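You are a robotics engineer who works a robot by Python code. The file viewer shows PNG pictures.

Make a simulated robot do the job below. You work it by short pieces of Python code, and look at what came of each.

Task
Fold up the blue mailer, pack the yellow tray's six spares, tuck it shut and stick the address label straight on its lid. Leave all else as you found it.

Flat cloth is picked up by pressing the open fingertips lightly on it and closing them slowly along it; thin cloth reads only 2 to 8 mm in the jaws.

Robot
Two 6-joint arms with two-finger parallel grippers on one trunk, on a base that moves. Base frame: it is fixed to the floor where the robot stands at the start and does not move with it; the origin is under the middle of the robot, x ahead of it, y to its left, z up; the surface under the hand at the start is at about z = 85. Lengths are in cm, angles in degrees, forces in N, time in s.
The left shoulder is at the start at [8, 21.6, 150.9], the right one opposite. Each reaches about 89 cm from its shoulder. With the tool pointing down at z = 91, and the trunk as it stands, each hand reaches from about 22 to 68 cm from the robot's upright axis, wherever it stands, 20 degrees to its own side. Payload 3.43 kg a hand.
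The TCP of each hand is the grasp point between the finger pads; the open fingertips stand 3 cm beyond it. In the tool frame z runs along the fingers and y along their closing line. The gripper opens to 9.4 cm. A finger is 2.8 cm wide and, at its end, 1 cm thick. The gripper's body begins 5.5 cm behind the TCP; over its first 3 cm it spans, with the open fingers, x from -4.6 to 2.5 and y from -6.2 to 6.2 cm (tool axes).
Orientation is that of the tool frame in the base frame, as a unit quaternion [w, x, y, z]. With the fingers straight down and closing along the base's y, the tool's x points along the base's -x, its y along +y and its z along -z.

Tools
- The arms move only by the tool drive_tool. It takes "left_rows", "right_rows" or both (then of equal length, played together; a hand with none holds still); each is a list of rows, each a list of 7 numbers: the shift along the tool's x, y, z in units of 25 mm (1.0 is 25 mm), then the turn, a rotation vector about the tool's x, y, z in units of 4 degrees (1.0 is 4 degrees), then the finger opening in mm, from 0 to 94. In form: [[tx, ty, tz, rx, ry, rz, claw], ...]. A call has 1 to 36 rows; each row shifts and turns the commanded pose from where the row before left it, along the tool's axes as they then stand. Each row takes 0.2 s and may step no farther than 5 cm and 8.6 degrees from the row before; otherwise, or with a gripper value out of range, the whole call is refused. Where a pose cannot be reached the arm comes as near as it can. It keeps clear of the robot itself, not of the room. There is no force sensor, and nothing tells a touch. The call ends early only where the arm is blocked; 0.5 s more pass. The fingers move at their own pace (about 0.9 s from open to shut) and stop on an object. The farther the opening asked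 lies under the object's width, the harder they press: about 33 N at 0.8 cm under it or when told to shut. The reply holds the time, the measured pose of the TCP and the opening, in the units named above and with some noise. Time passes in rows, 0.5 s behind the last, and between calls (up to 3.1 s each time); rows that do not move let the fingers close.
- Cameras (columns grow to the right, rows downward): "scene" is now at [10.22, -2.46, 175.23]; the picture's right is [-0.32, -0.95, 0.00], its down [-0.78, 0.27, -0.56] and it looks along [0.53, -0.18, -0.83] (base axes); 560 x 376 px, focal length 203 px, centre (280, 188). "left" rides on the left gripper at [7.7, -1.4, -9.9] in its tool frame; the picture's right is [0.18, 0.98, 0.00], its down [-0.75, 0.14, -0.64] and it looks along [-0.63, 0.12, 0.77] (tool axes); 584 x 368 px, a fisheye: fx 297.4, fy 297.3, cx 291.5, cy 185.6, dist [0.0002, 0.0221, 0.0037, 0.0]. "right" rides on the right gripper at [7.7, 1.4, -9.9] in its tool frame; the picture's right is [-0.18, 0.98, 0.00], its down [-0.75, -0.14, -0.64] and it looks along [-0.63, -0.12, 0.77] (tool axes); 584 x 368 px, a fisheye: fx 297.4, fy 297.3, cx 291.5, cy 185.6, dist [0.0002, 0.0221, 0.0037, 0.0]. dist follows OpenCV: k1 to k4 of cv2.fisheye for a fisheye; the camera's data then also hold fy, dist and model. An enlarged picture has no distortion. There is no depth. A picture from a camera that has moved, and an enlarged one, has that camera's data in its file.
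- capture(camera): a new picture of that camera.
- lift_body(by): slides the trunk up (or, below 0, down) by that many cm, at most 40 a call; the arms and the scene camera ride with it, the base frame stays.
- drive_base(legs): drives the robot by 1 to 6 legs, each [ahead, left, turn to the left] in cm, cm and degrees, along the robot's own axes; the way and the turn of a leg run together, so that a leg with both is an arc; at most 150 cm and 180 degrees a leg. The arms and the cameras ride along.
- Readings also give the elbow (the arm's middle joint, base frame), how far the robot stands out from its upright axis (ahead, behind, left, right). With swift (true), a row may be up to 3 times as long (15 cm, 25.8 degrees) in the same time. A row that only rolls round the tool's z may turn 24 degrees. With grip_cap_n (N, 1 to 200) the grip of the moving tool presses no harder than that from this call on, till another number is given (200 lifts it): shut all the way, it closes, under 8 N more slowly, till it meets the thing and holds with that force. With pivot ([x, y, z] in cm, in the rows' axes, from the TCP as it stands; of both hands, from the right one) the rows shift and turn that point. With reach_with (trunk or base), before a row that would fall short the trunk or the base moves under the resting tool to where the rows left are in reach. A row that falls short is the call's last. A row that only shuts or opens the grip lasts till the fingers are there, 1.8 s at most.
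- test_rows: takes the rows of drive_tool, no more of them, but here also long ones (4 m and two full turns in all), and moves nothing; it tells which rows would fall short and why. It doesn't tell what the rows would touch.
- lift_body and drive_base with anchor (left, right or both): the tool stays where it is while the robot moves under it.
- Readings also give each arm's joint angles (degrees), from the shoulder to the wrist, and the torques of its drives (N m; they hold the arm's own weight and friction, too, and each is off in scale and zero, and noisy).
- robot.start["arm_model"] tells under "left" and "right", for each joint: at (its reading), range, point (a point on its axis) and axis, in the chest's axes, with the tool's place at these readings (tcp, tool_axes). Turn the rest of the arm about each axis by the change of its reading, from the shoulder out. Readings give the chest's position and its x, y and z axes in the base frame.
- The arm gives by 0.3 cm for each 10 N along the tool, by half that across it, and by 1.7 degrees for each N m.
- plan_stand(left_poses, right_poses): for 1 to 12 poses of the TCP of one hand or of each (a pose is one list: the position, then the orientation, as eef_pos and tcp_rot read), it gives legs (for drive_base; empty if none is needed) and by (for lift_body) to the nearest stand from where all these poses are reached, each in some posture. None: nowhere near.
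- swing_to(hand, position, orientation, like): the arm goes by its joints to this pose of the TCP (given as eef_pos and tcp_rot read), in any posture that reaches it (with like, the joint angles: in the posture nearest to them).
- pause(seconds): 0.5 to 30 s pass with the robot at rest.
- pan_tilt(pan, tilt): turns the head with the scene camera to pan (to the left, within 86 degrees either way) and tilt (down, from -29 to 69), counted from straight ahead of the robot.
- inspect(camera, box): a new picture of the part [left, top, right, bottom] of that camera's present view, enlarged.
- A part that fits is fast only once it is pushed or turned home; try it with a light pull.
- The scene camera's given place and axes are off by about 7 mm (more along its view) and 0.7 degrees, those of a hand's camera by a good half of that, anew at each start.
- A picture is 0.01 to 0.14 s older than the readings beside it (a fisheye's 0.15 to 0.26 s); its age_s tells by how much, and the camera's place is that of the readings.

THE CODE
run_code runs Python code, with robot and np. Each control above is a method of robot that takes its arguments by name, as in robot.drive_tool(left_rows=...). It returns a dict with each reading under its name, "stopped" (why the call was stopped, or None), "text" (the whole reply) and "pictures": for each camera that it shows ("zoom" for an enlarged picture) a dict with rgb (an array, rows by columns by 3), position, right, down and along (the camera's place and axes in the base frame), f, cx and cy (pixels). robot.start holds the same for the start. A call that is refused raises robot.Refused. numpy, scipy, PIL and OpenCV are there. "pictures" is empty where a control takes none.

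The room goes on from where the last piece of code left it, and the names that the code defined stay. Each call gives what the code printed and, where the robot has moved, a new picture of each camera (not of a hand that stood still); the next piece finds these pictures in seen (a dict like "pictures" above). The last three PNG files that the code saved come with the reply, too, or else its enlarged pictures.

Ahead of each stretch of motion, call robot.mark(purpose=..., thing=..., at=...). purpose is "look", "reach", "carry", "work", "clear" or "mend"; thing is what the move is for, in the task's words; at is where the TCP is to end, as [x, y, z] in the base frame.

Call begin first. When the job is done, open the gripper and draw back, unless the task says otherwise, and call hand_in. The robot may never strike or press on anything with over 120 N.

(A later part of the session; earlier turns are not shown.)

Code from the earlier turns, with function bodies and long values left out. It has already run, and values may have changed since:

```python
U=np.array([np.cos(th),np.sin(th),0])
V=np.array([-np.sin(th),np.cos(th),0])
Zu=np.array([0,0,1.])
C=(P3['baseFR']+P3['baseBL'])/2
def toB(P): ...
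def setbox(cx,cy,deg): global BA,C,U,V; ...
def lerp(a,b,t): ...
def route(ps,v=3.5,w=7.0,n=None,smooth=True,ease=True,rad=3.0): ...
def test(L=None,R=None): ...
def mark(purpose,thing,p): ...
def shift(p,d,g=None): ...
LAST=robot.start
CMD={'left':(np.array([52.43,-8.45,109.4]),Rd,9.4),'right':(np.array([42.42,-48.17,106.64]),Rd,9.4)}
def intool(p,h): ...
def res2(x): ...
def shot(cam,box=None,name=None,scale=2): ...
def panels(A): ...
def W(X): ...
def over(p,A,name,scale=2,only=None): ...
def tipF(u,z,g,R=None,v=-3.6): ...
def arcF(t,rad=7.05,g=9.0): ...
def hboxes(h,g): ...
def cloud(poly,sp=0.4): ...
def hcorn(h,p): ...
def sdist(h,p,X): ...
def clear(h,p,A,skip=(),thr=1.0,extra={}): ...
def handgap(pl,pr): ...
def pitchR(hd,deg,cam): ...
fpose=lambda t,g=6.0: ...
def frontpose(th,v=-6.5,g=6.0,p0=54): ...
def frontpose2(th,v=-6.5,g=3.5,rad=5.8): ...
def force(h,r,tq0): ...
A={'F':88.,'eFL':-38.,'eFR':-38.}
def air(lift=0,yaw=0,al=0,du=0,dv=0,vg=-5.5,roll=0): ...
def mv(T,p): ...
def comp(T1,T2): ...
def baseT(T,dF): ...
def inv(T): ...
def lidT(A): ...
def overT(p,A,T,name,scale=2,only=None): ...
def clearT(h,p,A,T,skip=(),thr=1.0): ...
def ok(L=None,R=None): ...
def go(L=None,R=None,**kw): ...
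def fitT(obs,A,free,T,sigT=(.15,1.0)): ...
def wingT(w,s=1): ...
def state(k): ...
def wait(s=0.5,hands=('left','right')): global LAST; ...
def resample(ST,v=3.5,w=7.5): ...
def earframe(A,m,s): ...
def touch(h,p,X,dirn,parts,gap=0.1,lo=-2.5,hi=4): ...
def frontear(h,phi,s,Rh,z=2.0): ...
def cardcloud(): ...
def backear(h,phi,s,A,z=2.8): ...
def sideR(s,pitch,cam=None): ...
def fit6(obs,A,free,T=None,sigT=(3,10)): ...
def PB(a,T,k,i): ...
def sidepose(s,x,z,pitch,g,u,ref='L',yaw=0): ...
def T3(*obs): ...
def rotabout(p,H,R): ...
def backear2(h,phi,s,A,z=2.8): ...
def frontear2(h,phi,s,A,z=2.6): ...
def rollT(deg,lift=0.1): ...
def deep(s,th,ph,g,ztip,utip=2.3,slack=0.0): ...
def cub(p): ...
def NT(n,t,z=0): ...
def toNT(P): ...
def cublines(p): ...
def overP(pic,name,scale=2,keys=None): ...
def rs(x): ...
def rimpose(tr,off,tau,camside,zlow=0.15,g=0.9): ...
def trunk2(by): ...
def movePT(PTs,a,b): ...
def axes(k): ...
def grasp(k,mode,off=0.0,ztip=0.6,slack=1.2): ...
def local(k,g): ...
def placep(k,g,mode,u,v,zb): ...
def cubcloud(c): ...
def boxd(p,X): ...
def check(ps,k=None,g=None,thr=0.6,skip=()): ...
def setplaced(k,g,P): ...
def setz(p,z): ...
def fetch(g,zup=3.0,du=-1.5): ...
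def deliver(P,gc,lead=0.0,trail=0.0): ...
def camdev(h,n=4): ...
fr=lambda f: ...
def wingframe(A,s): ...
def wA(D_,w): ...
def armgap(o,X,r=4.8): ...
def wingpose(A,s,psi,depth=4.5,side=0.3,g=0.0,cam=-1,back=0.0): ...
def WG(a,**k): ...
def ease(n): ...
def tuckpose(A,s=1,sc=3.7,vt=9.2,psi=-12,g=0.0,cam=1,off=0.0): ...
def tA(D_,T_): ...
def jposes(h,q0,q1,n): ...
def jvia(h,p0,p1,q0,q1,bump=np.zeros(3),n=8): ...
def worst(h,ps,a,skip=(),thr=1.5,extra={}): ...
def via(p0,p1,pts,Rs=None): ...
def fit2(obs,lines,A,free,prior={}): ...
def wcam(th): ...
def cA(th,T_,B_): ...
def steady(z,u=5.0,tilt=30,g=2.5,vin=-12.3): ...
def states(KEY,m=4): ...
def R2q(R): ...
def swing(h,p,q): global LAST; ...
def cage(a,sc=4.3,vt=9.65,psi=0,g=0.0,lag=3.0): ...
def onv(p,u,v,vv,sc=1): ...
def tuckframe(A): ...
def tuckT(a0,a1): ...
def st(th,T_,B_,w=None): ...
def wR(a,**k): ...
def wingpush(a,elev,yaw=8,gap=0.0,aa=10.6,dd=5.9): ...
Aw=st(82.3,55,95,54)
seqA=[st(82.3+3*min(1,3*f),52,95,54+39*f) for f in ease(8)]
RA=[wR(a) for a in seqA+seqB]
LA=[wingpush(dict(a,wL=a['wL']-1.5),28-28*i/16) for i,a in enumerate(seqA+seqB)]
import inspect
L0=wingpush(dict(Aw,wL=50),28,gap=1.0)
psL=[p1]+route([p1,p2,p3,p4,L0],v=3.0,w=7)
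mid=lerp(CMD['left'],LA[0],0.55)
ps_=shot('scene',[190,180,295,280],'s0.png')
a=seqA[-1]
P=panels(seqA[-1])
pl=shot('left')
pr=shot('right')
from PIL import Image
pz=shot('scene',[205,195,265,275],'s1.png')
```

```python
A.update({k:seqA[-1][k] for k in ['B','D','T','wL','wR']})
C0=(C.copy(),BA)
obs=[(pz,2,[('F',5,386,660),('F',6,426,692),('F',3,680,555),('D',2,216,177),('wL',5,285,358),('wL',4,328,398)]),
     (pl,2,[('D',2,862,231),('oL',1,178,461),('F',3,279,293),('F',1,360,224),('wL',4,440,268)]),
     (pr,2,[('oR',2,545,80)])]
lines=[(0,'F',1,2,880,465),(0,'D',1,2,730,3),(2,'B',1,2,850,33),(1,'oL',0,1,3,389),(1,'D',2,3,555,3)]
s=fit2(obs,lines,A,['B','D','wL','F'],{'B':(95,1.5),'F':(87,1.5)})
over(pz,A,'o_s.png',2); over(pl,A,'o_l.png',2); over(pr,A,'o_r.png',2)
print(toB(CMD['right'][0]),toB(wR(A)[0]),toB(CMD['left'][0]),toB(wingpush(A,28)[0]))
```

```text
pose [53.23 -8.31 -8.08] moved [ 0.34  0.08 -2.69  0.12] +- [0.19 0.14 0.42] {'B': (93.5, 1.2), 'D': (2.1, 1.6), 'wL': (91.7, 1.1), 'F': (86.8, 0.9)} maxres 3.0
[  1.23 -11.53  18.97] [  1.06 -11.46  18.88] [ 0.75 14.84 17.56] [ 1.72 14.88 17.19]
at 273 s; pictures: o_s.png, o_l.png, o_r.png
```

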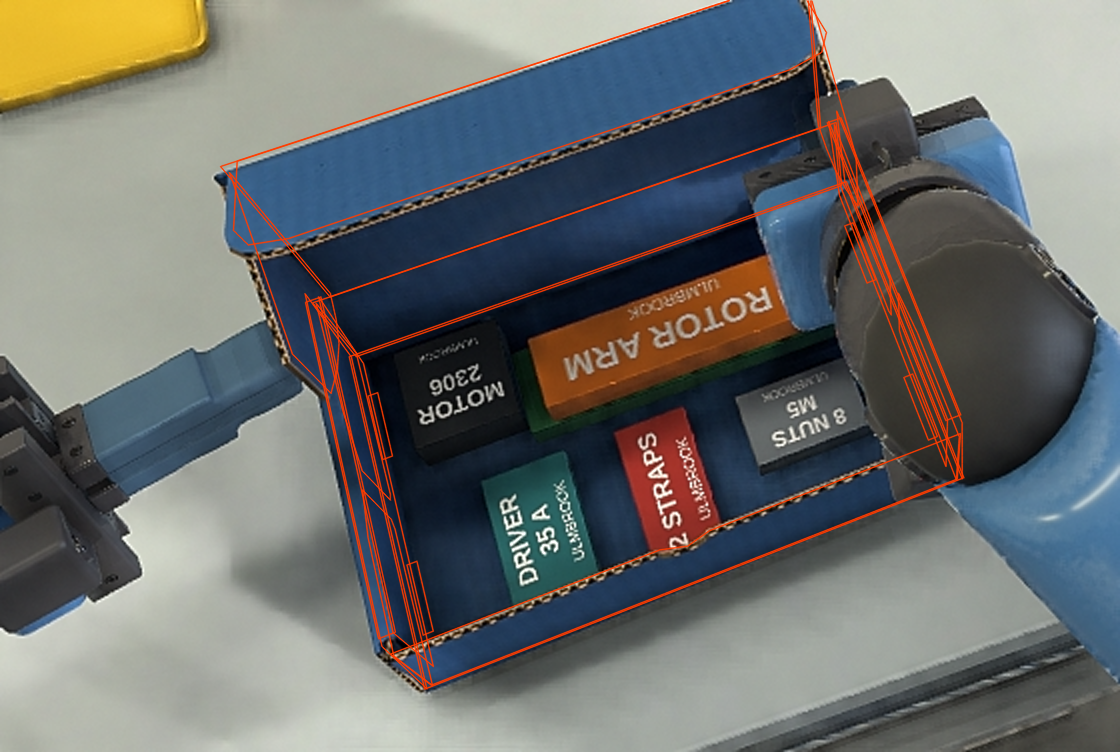

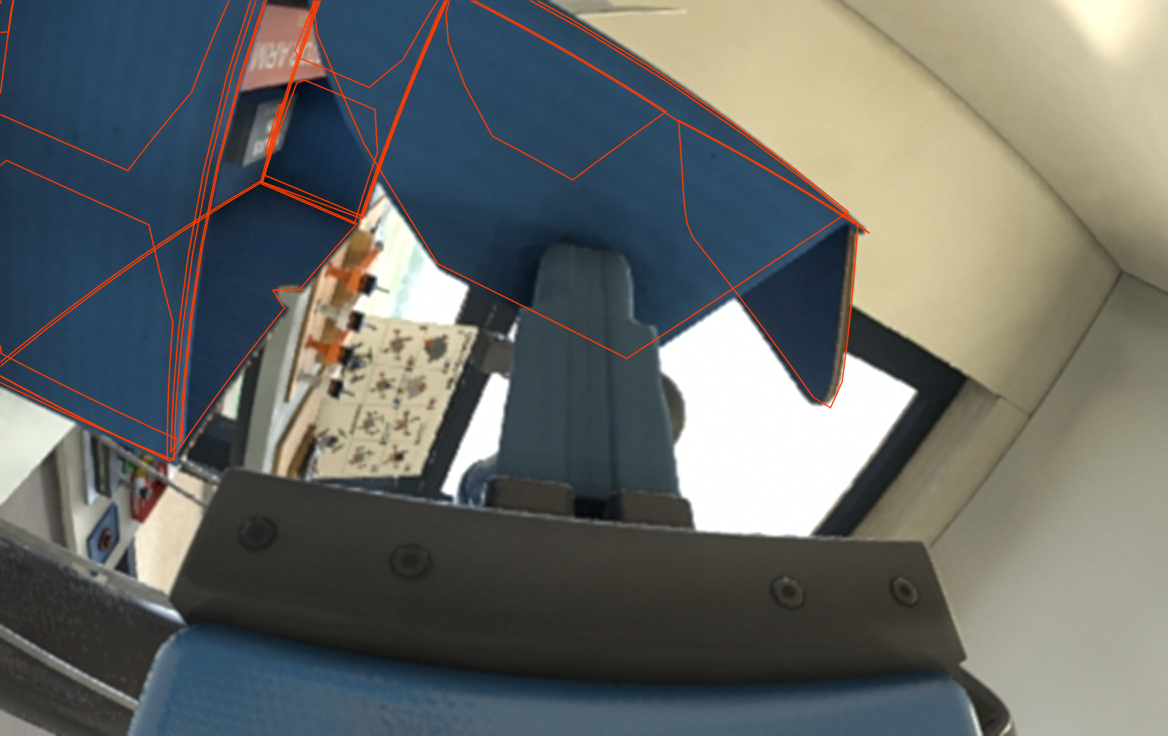

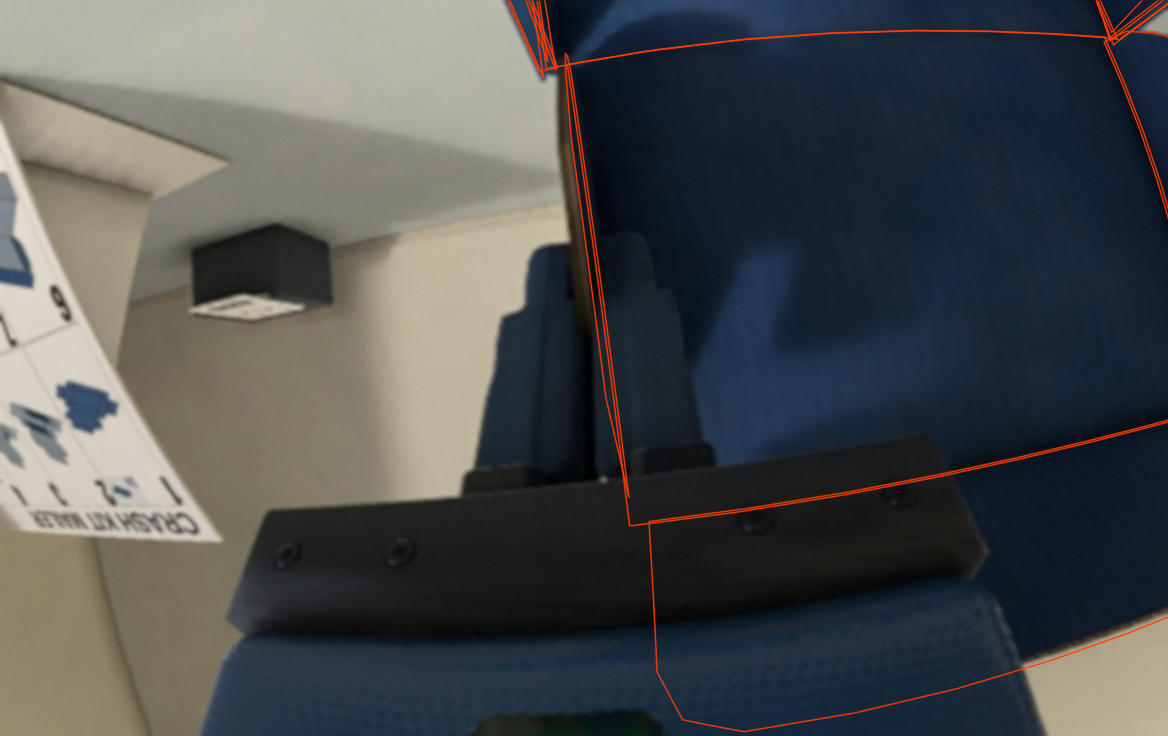

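```python
A['wR']=90.5
o,ea,ed,en=wingframe(A,1)
X=hcorn('left',CMD['left']); X=np.r_[X['f+'],X['f-']]
Y=np.c_[(X-o)@ea,(X-o)@ed,(X-o)@en]; print(Y[np.argsort(-Y[:,2])[:8]].round(2))
Pw=W(panels(A)['wL']); print(np.c_[(Pw-o)@ea,(Pw-o)@ed].round(1).tolist())
def relp(p,a,s):
    o,ea,ed,en=wingframe(a,s); M=np.c_[ea,ed,np.cross(ea,ed)]; return M.T@(p[0]-o),M.T@p[1]
def absp(rel,a,s,g=0.0):
    o,ea,ed,en=wingframe(a,s); M=np.c_[ea,ed,np.cross(ea,ed)]; return (o+M@rel[0],M@rel[1],g)
r0=relp(CMD['right'],A,-1); r1=relp(wR(A),A,-1)
from scipy.spatial.transform import Rotation as Rot
print(r0[0].round(2),r1[0].round(2),np.degrees(Rot.from_matrix(r0[1]@r1[1].T).as_rotvec()).round(1))
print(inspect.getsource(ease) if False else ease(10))
```

```text
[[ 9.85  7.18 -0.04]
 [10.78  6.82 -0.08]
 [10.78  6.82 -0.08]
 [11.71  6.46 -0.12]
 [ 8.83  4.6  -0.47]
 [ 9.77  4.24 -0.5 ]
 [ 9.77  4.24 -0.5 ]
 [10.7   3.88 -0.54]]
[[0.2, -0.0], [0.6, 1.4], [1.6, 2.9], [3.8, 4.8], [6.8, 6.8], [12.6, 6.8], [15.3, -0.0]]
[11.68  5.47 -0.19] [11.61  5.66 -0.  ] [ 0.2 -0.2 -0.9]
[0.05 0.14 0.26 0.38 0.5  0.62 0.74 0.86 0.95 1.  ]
at 273 s; pictures: none, as the robot has not moved
```

```python
ths=[84.4,83.6,81,77,72.5,68,63.5,59,55,52.5,51.5]
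ws=[92.3,94,94.5,94.5,94.5,94.5,94.5,94.5,94.5,94.5,94.5]
Bs=np.interp(ths,[70,84.4],[95,93.5])
seqB=[st(t,52,b,w) for t,b,w in zip(ths,Bs,ws)]
RB=[absp(r0,a,-1) for a in seqB]
dds=np.linspace(6.75,6.2,len(seqB))
LB=[wingpush(dict(a,wL=max(a['wL']-0.5,92.5)),28,yaw=y,dd=d,aa=10.75) for a,d,y in zip(seqB,dds,np.linspace(10.3,8,len(seqB)))]
for a,l,r_ in zip(seqB,LB,RB):
    print(round(180-a['B']-a['D'],1),toB(l[0]).round(1),toB(r_[0]).round(1),clear('left',l,a,skip=('wL',),thr=1.5),clear('right',r_,a,skip=('wR',),thr=1.5))
test(L=LB,R=RB)
```

```text
84.4 [ 0.7 14.8 17.3] [  1.2 -11.4  19. ] [] ['T/dark 1.32']
83.6 [ 0.6 14.7 17.2] [  1.1 -11.2  18.9] [] ['T/dark 1.25']
81.0 [ 0.2 14.6 16.8] [  0.6 -11.1  18.6] [] ['T/dark 1.23']
77.0 [-0.4 14.6 16.2] [ -0.2 -11.1  18. ] [] ['T/dark 1.23']
72.5 [-1.1 14.6 15.5] [ -1.1 -11.1  17.4] [] ['T/dark 1.23']
68.0 [-1.7 14.6 14.7] [ -1.8 -11.1  16.7] [] ['T/dark 1.23']
63.5 [-2.2 14.6 14. ] [ -2.5 -11.1  15.9] [] ['T/dark 1.23']
59.0 [-2.6 14.6 13.1] [ -3.1 -11.1  15.1] [] ['T/dark 1.23']
55.0 [-2.9 14.6 12.4] [ -3.5 -11.1  14.3] [] ['T/dark 1.23']
52.5 [-3.1 14.6 11.9] [ -3.8 -11.1  13.8] [] ['T/dark 1.23']
51.5 [-3.1 14.6 11.8] [ -3.9 -11.1  13.6] [] ['T/dark 1.23']
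every row is in reach
at 273 s; pictures: scene
```

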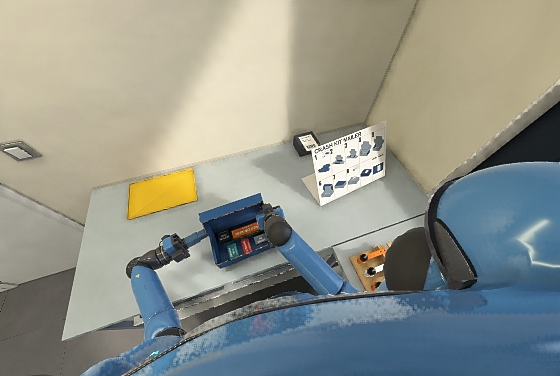

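```python
mark('work','lid and wings of the mailer',RB[-1][0])
r=go(L=LB[:6],R=RB[:6])
pz=shot('scene',[190,180,295,280],'s0.png'); pl=shot('left'); pr=shot('right')
a=seqB[5]
over(pz,a,'o_s.png',2); over(pr,a,'o_r.png',2); over(pl,a,'o_l.png',2)
```

```text
left step too large 0.9802618216649533 12.256240411634368 0
Traceback (most recent call last):
  File "code194", line 2, in <module>
    r=go(L=LB[:6],R=RB[:6])
  File "code47", line 14, in go
    if not ok(L,R): raise RuntimeError('not sent')
                    ^^^^^^^^^^^^^^^^^^^^^^^^^^^^^^
RuntimeError: not sent
at 273 s; pictures: none, as the robot has not moved
```

```python
def elev(p):
    x=p[1][:,0]; z=p[1][:,2]
    return round(float(np.degrees(np.arctan2(-x@Zu,x@U))),1), round(float(np.degrees(np.arctan2(z@U,-z@V))),1), round(float(np.degrees(np.arcsin(z@Zu))),1)
print([elev(p) for p in LA]); print(elev(CMD['left']),elev(LB[0]),elev(LB[-1]))
for th in (52,50):
    print(elev(cage(st(th,52,95,93),sc=3.75)))
print(LAST['left_joint angles'])
```

```text
[(28.4, 10.7, 0.0), (26.7, 10.7, 0.0), (24.9, 10.7, 0.0), (23.1, 10.7, 0.0), (21.3, 10.7, 0.0), (19.6, 10.7, 0.0), (17.8, 10.7, 0.0), (16.0, 10.7, 0.0), (14.2, 10.7, 0.0), (12.5, 10.7, 0.0), (10.7, 10.7, 0.0), (8.9, 10.7, 0.0), (7.1, 10.7, 0.0), (5.3, 10.7, 0.0), (3.6, 10.7, 0.0), (1.8, 10.7, 0.0), (0.0, 10.7, 0.0)]
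(16.0, 10.7, 0.0) (28.4, 10.3, 0.0) (28.2, 8.0, 0.0)
(-3.0, 0.0, 0.0)
(-5.0, 0.0, 0.0)
[25.6, 2.3, 0.0, 73.8, -92.8, 102.1, 1.6]
at 273 s; pictures: none, as the robot has not moved
```

```python
els=np.linspace(15,0,len(seqB))
LB=[wingpush(dict(a,wL=max(a['wL']-0.5,92.5)),e,yaw=y,dd=d,aa=10.75) for a,d,y,e in zip(seqB,dds,np.linspace(10.5,8,len(seqB)),els)]
bad=[]
for a,l in zip(seqB,LB):
    bad+=clear('left',l,a,skip=('wL',),thr=1.5)
print(bad,toB(CMD['left'][0]).round(1),[toB(l[0]).round(1) for l in LB])
assert not bad
mark('work','lid and wings of the mailer',RB[-1][0])
r=go(L=LB[:6],R=RB[:6])
pz=shot('scene',[190,180,295,280],'s0.png'); pl=shot('left'); pr=shot('right')
a=seqB[5]
over(pz,a,'o_s.png',2); over(pr,a,'o_r.png',2); over(pl,a,'o_l.png',2)
```

```text
[] [ 0.8 14.8 17.6] [array([ 0.8, 14.8, 17.6]), array([ 0.8, 14.7, 17.5]), array([ 0.4, 14.6, 17.2]), array([-0.3, 14.6, 16.6]), array([-0.9, 14.6, 15.9]), array([-1.5, 14.6, 15.2]), array([-2. , 14.6, 14.5]), array([-2.5, 14.6, 13.7]), array([-2.8, 14.6, 13. ]), array([-2.9, 14.6, 12.5]), array([-3. , 14.6, 12.4])]
left B [-1.89 14.54 15.26] dev [-0.36 -0.07  0.04] rot 0.6 open 0.0 tq [-3.09  8.93  6.89  0.97  0.46  0.16]
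right B [ -1.77 -10.95  16.46] dev [ 0.05  0.19 -0.19] rot 0.2 open 0.7 tq [-0.02  1.86  8.59 -0.39  0.77  0.04]
at 275 s; pictures: scene, right, left, o_s.png, o_r.png, o_l.png
```

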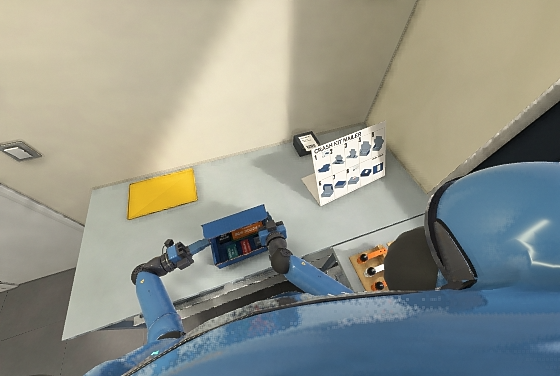

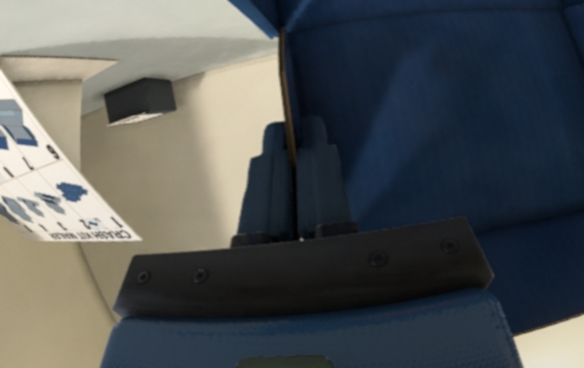

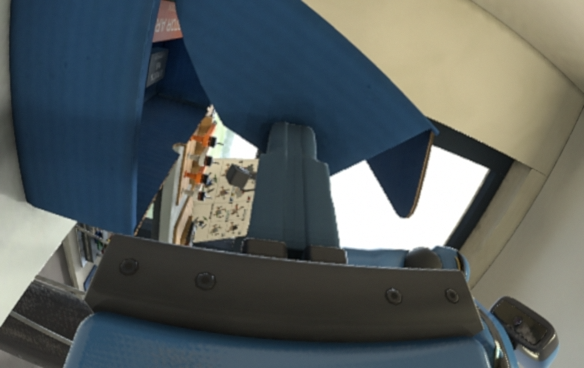

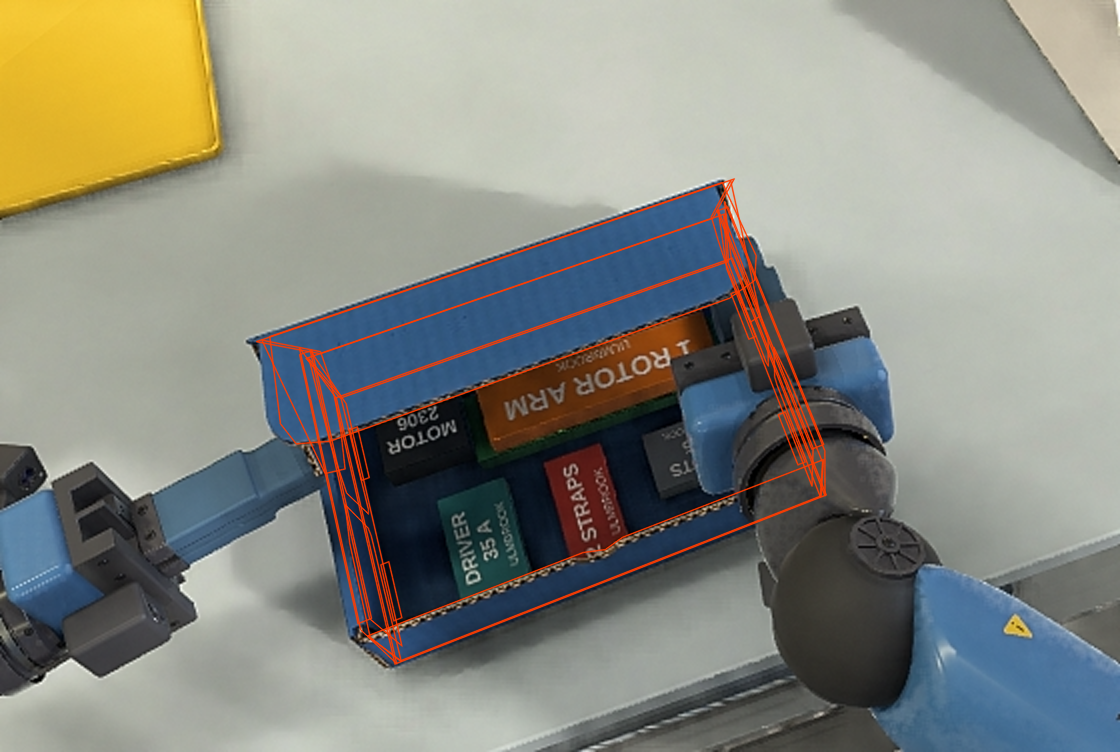

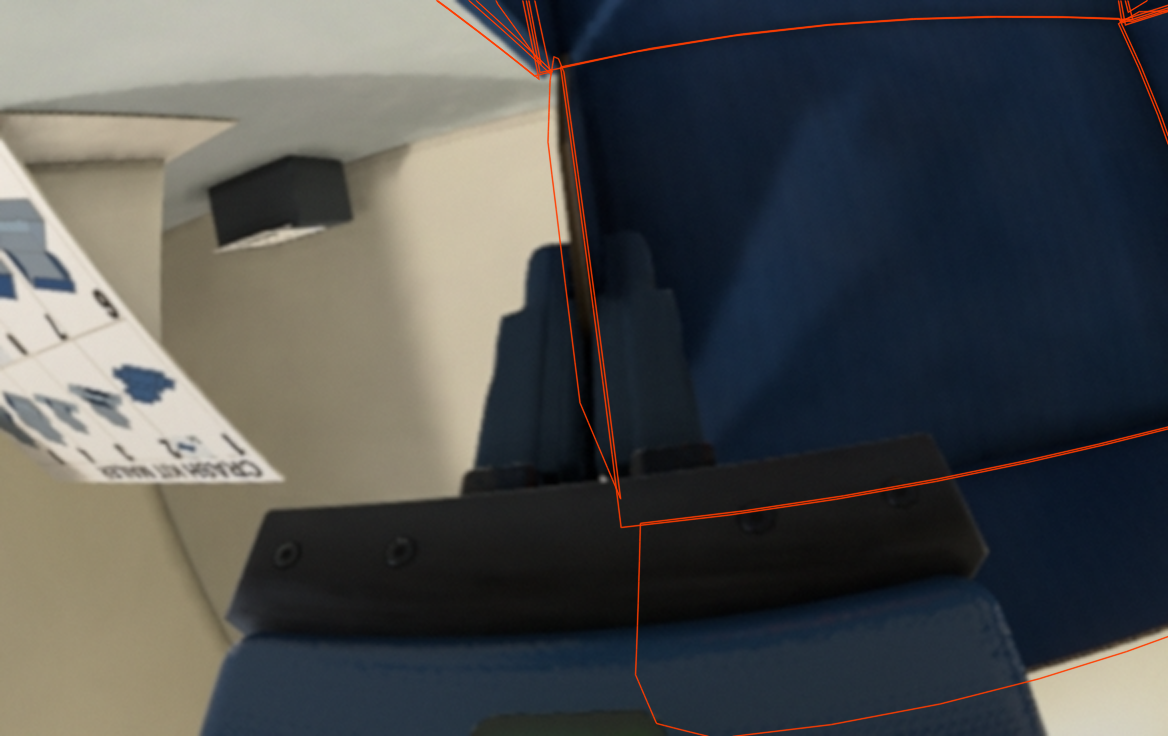

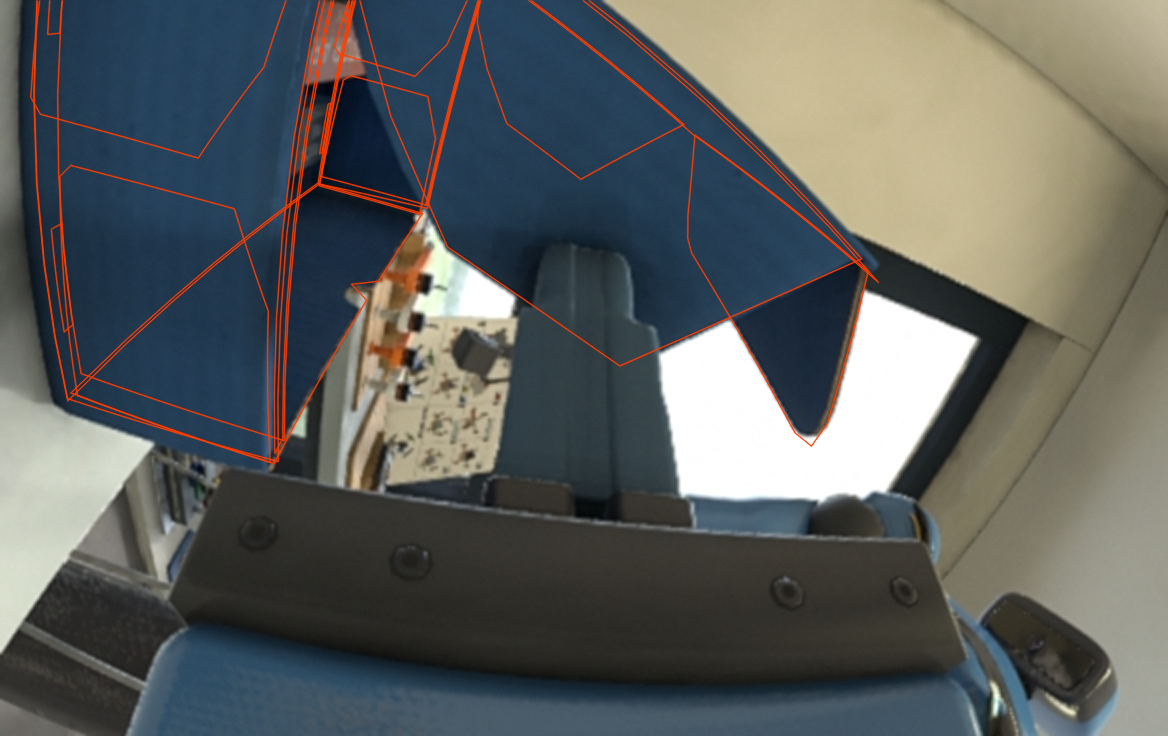

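```python
z1=shot('right',[220,0,340,90],'z1.png')
z2=shot('left',[110,0,260,110],'z2.png')
z3=shot('scene',[200,215,235,260],'z3.png')
```

```text
at 275 s; pictures: z1.png, z2.png, z3.png
```

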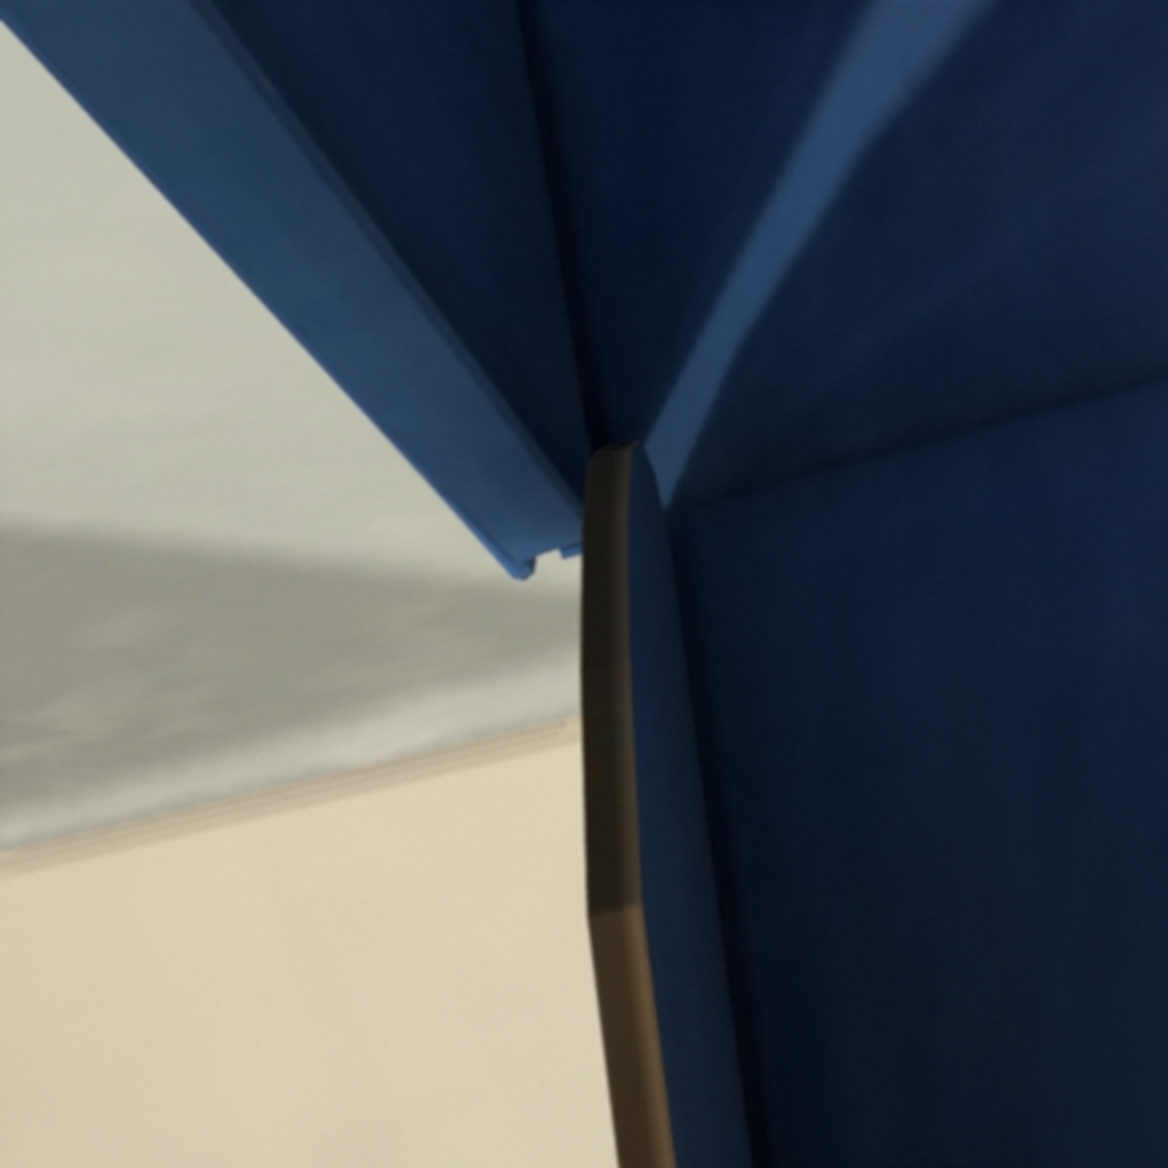

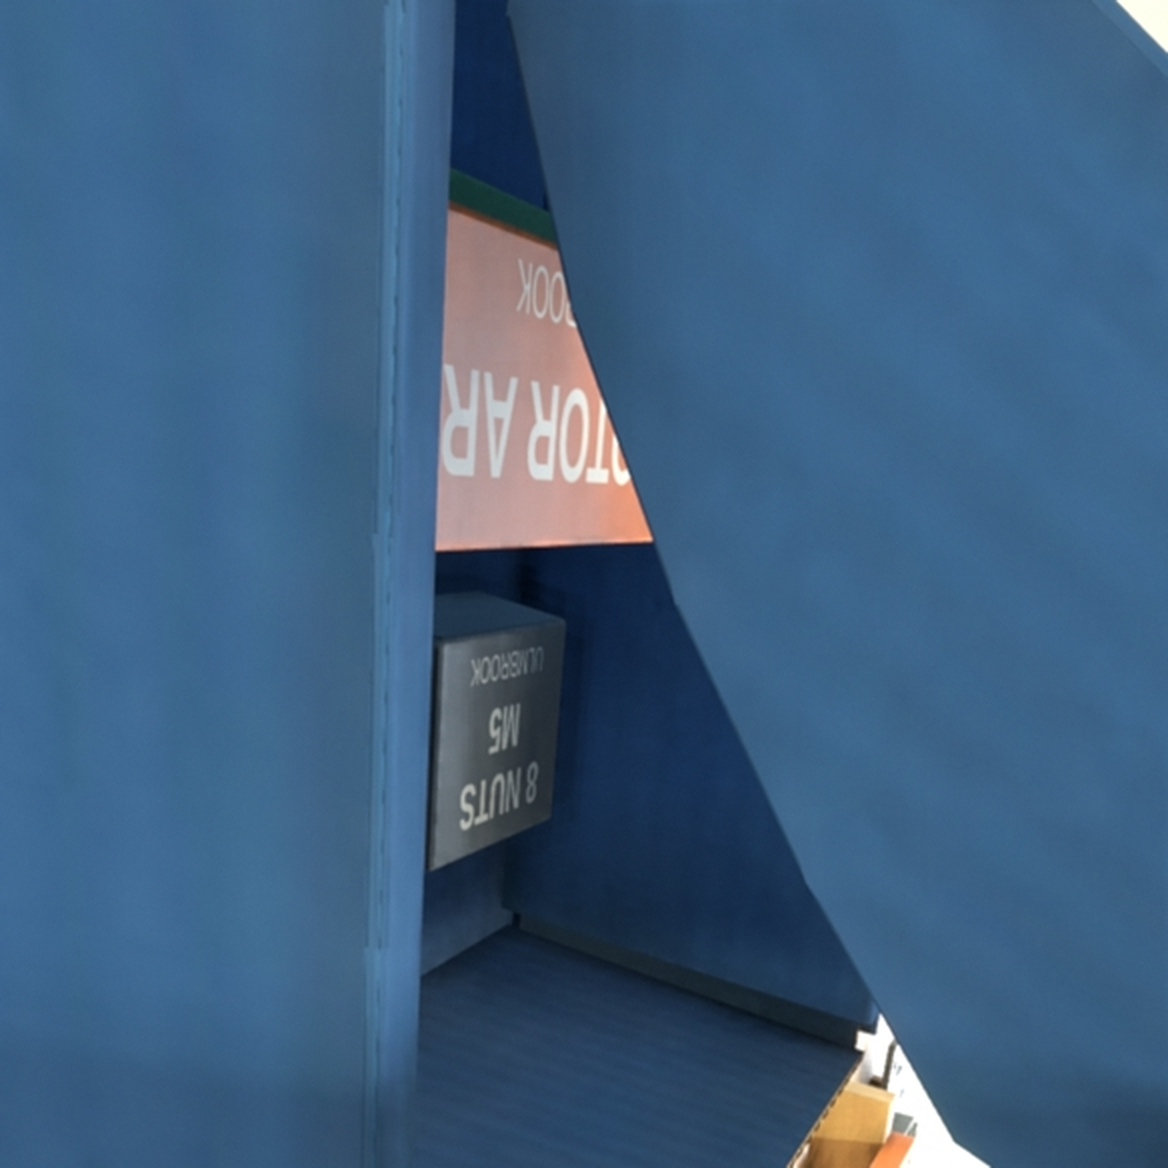

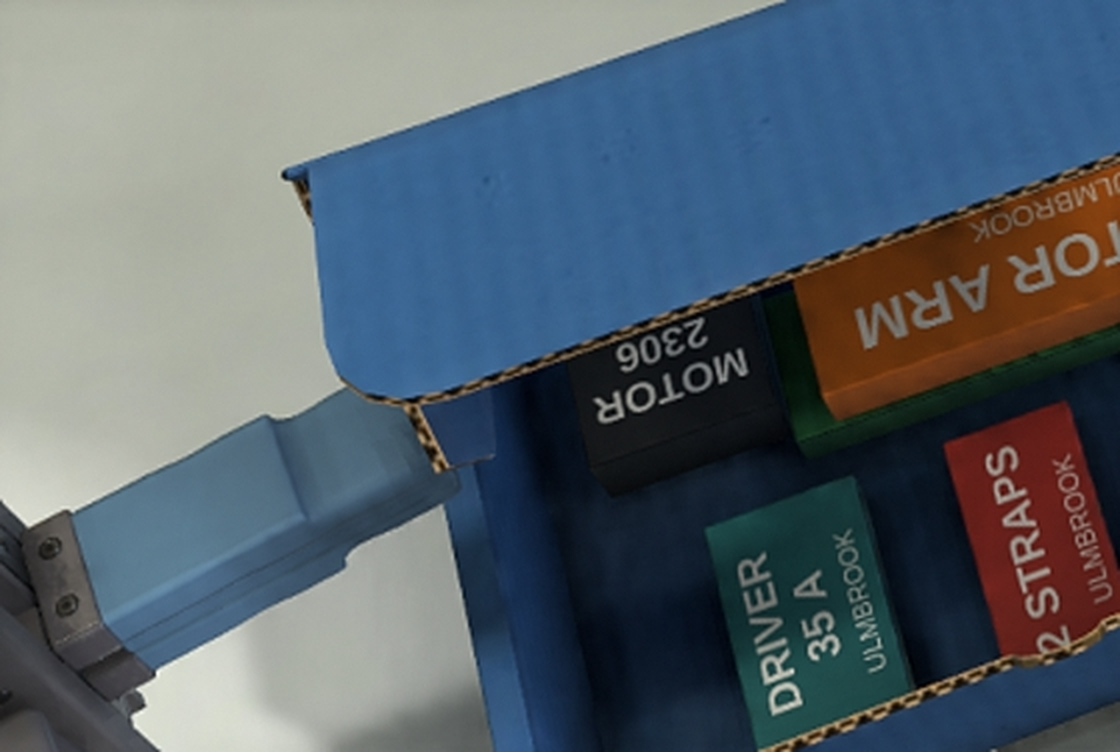

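```python
for th in (51.5,48,45,42,39):
    a=st(th,52,95,94.5); p=absp(r0,a,-1); l=wingpush(dict(a,wL=94),0,yaw=8,dd=5.9,aa=10.75)
    print(th,clear('right',p,a,skip=('wR','T'),thr=2.5),clear('left',l,a,skip=('wL','T'),thr=2.5), toB(W(panels(a)['wL']))[:,2].round(1) if False else np.array(panels(a)['wL'])[:,2].round(1))
    try: test(R=route([CMD['right'],p]))
    except Exception as e: print(e)
```

```text
51.5 ['D/f+ 2.22'] [] [ 8.   7.4  7.3  7.8  9.  13.5 19.8]
every row is in reach
48 ['D/f+ 2.22'] [] [ 8.   7.3  7.1  7.5  8.4 12.6 19.2]
every row is in reach
45 ['D/f+ 2.22', 'table/cam 1.71'] ['oL/f-u 2.33', 'sL/f-u 2.35', 'iL/f- 2.37'] [ 8.   7.3  6.9  7.1  7.9 11.9 18.7]
every row is in reach
42 ['F/rail 1.93', 'D/f+ 2.22', 'eFR/rail 1.98', 'oR/f-u 2.04', 'sR/f-u 2.10', 'iR/f-u 2.02', 'table/cam 0.62'] ['eFL/f- 2.21', 'oL/f- 1.75', 'sL/f- 1.83', 'iL/f- 1.75'] [ 8.   7.2  6.8  6.8  7.4 11.2 18.1]
every row is in reach
39 ['F/f-u 1.37', 'D/f+ 2.22', 'eFR/f-u 1.53', 'oR/f-u 1.23', 'sR/f-u 1.29', 'iR/f-u 1.21', 'table/cam -0.45'] ['eFL/f- 1.58', 'oL/f- 1.13', 'sL/f- 1.21', 'iL/f- 1.13'] [ 8.   7.1  6.6  6.5  6.9 10.5 17.5]
every row is in reach
at 275 s; pictures: scene
```

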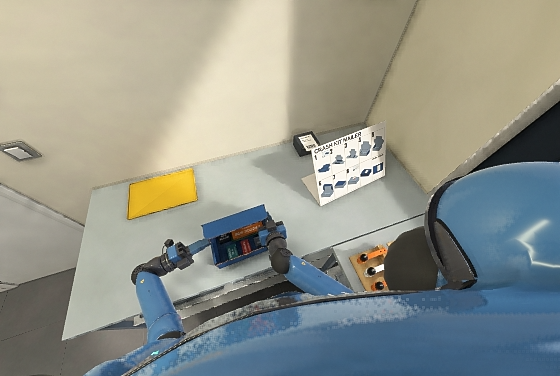

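```python
ths=[66,62,57.5,53.5,50,48.3,48]
seqC=[st(t,52,95,94.5) for t in ths]
RC=[absp(r0,a,-1) for a in seqC]
LC=[wingpush(dict(a,wL=94),e,yaw=y,dd=d,aa=10.75) for a,d,y,e in zip(seqC,np.linspace(6.4,6.0,7),np.linspace(9,8,7),np.linspace(6.5,-3,7))]
LC=[shift(p,V*0.1*min(i,2)/2) for i,p in enumerate(LC)]
r=go(L=LC,R=RC)
pz=shot('scene',[190,180,295,280],'s0.png'); pl=shot('left'); pr=shot('right')
a=seqC[-1]
over(pz,a,'o_s.png',2); over(pr,a,'o_r.png',2); over(pl,a,'o_l.png',2)
```

```text
left B [-3.43 14.84 11.97] dev [-0.36  0.08  0.06] rot 0.4 open 0.0 tq [-2.38  7.5   6.5   0.99  0.52  0.09]
right B [ -4.22 -11.18  12.87] dev [ 0.03 -0.03 -0.03] rot 0.7 open 0.7 tq [-1.11  0.84  6.36 -0.48  0.26  0.11]
at 277 s; pictures: scene, right, left, o_s.png, o_r.png, o_l.png
```

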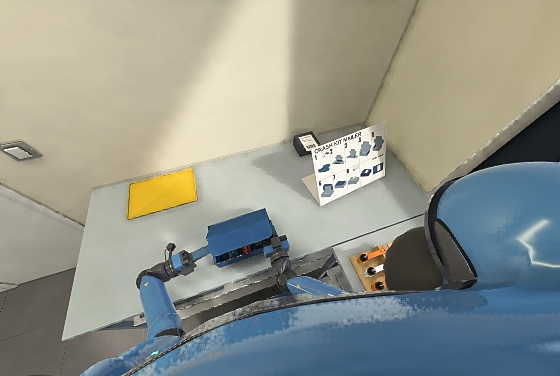

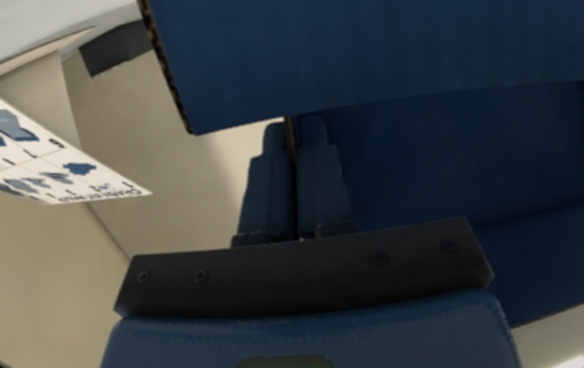

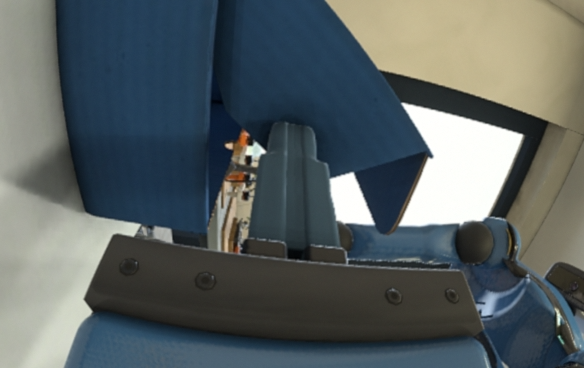

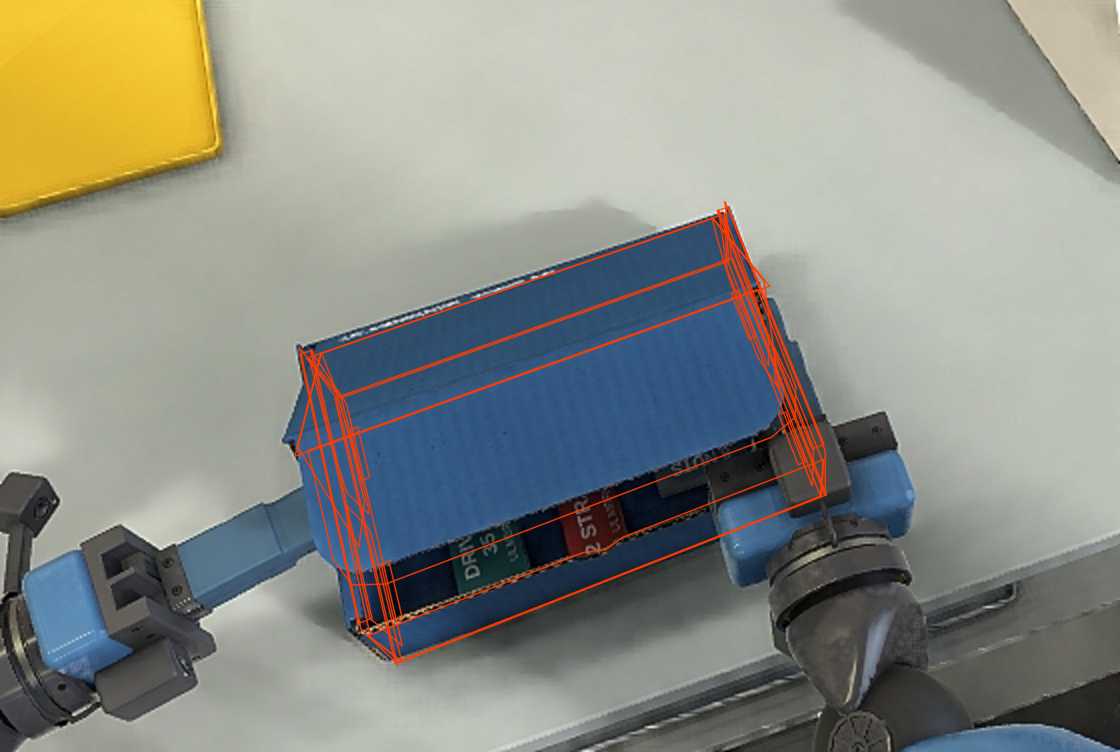

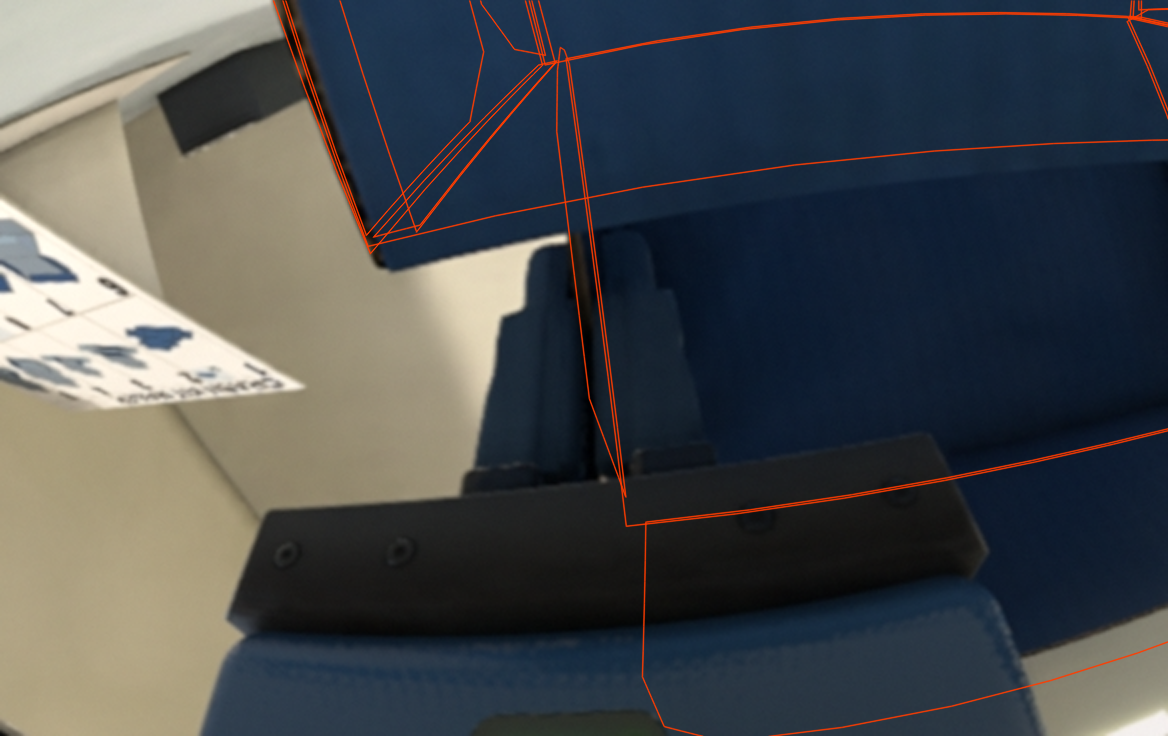

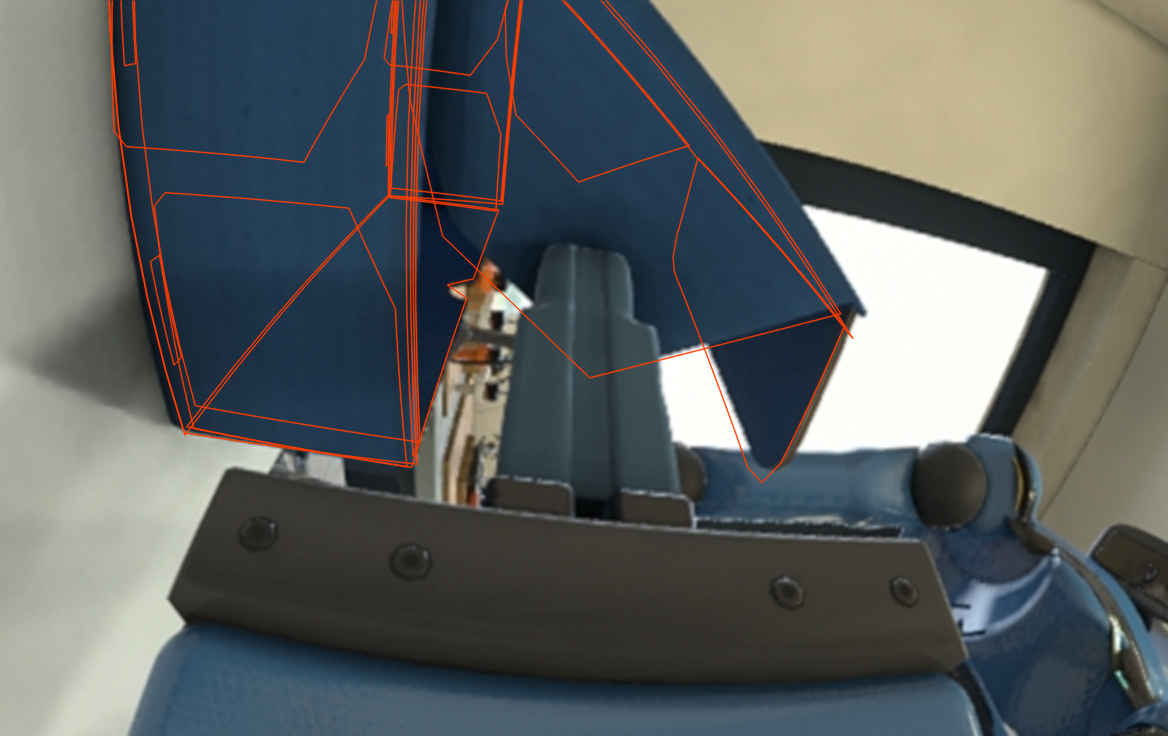

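```python
A.update({k:seqC[-1][k] for k in ['B','D','T','wL','wR']})
z1=shot('left',[330,110,470,250],'z1.png')
z2=shot('left',[60,90,260,250],'z2.png')
Image.fromarray(pr['rgb']).resize((1168,736),Image.LANCZOS).save('r.png')
```

```text
at 277 s; pictures: z1.png, z2.png, r.png
```

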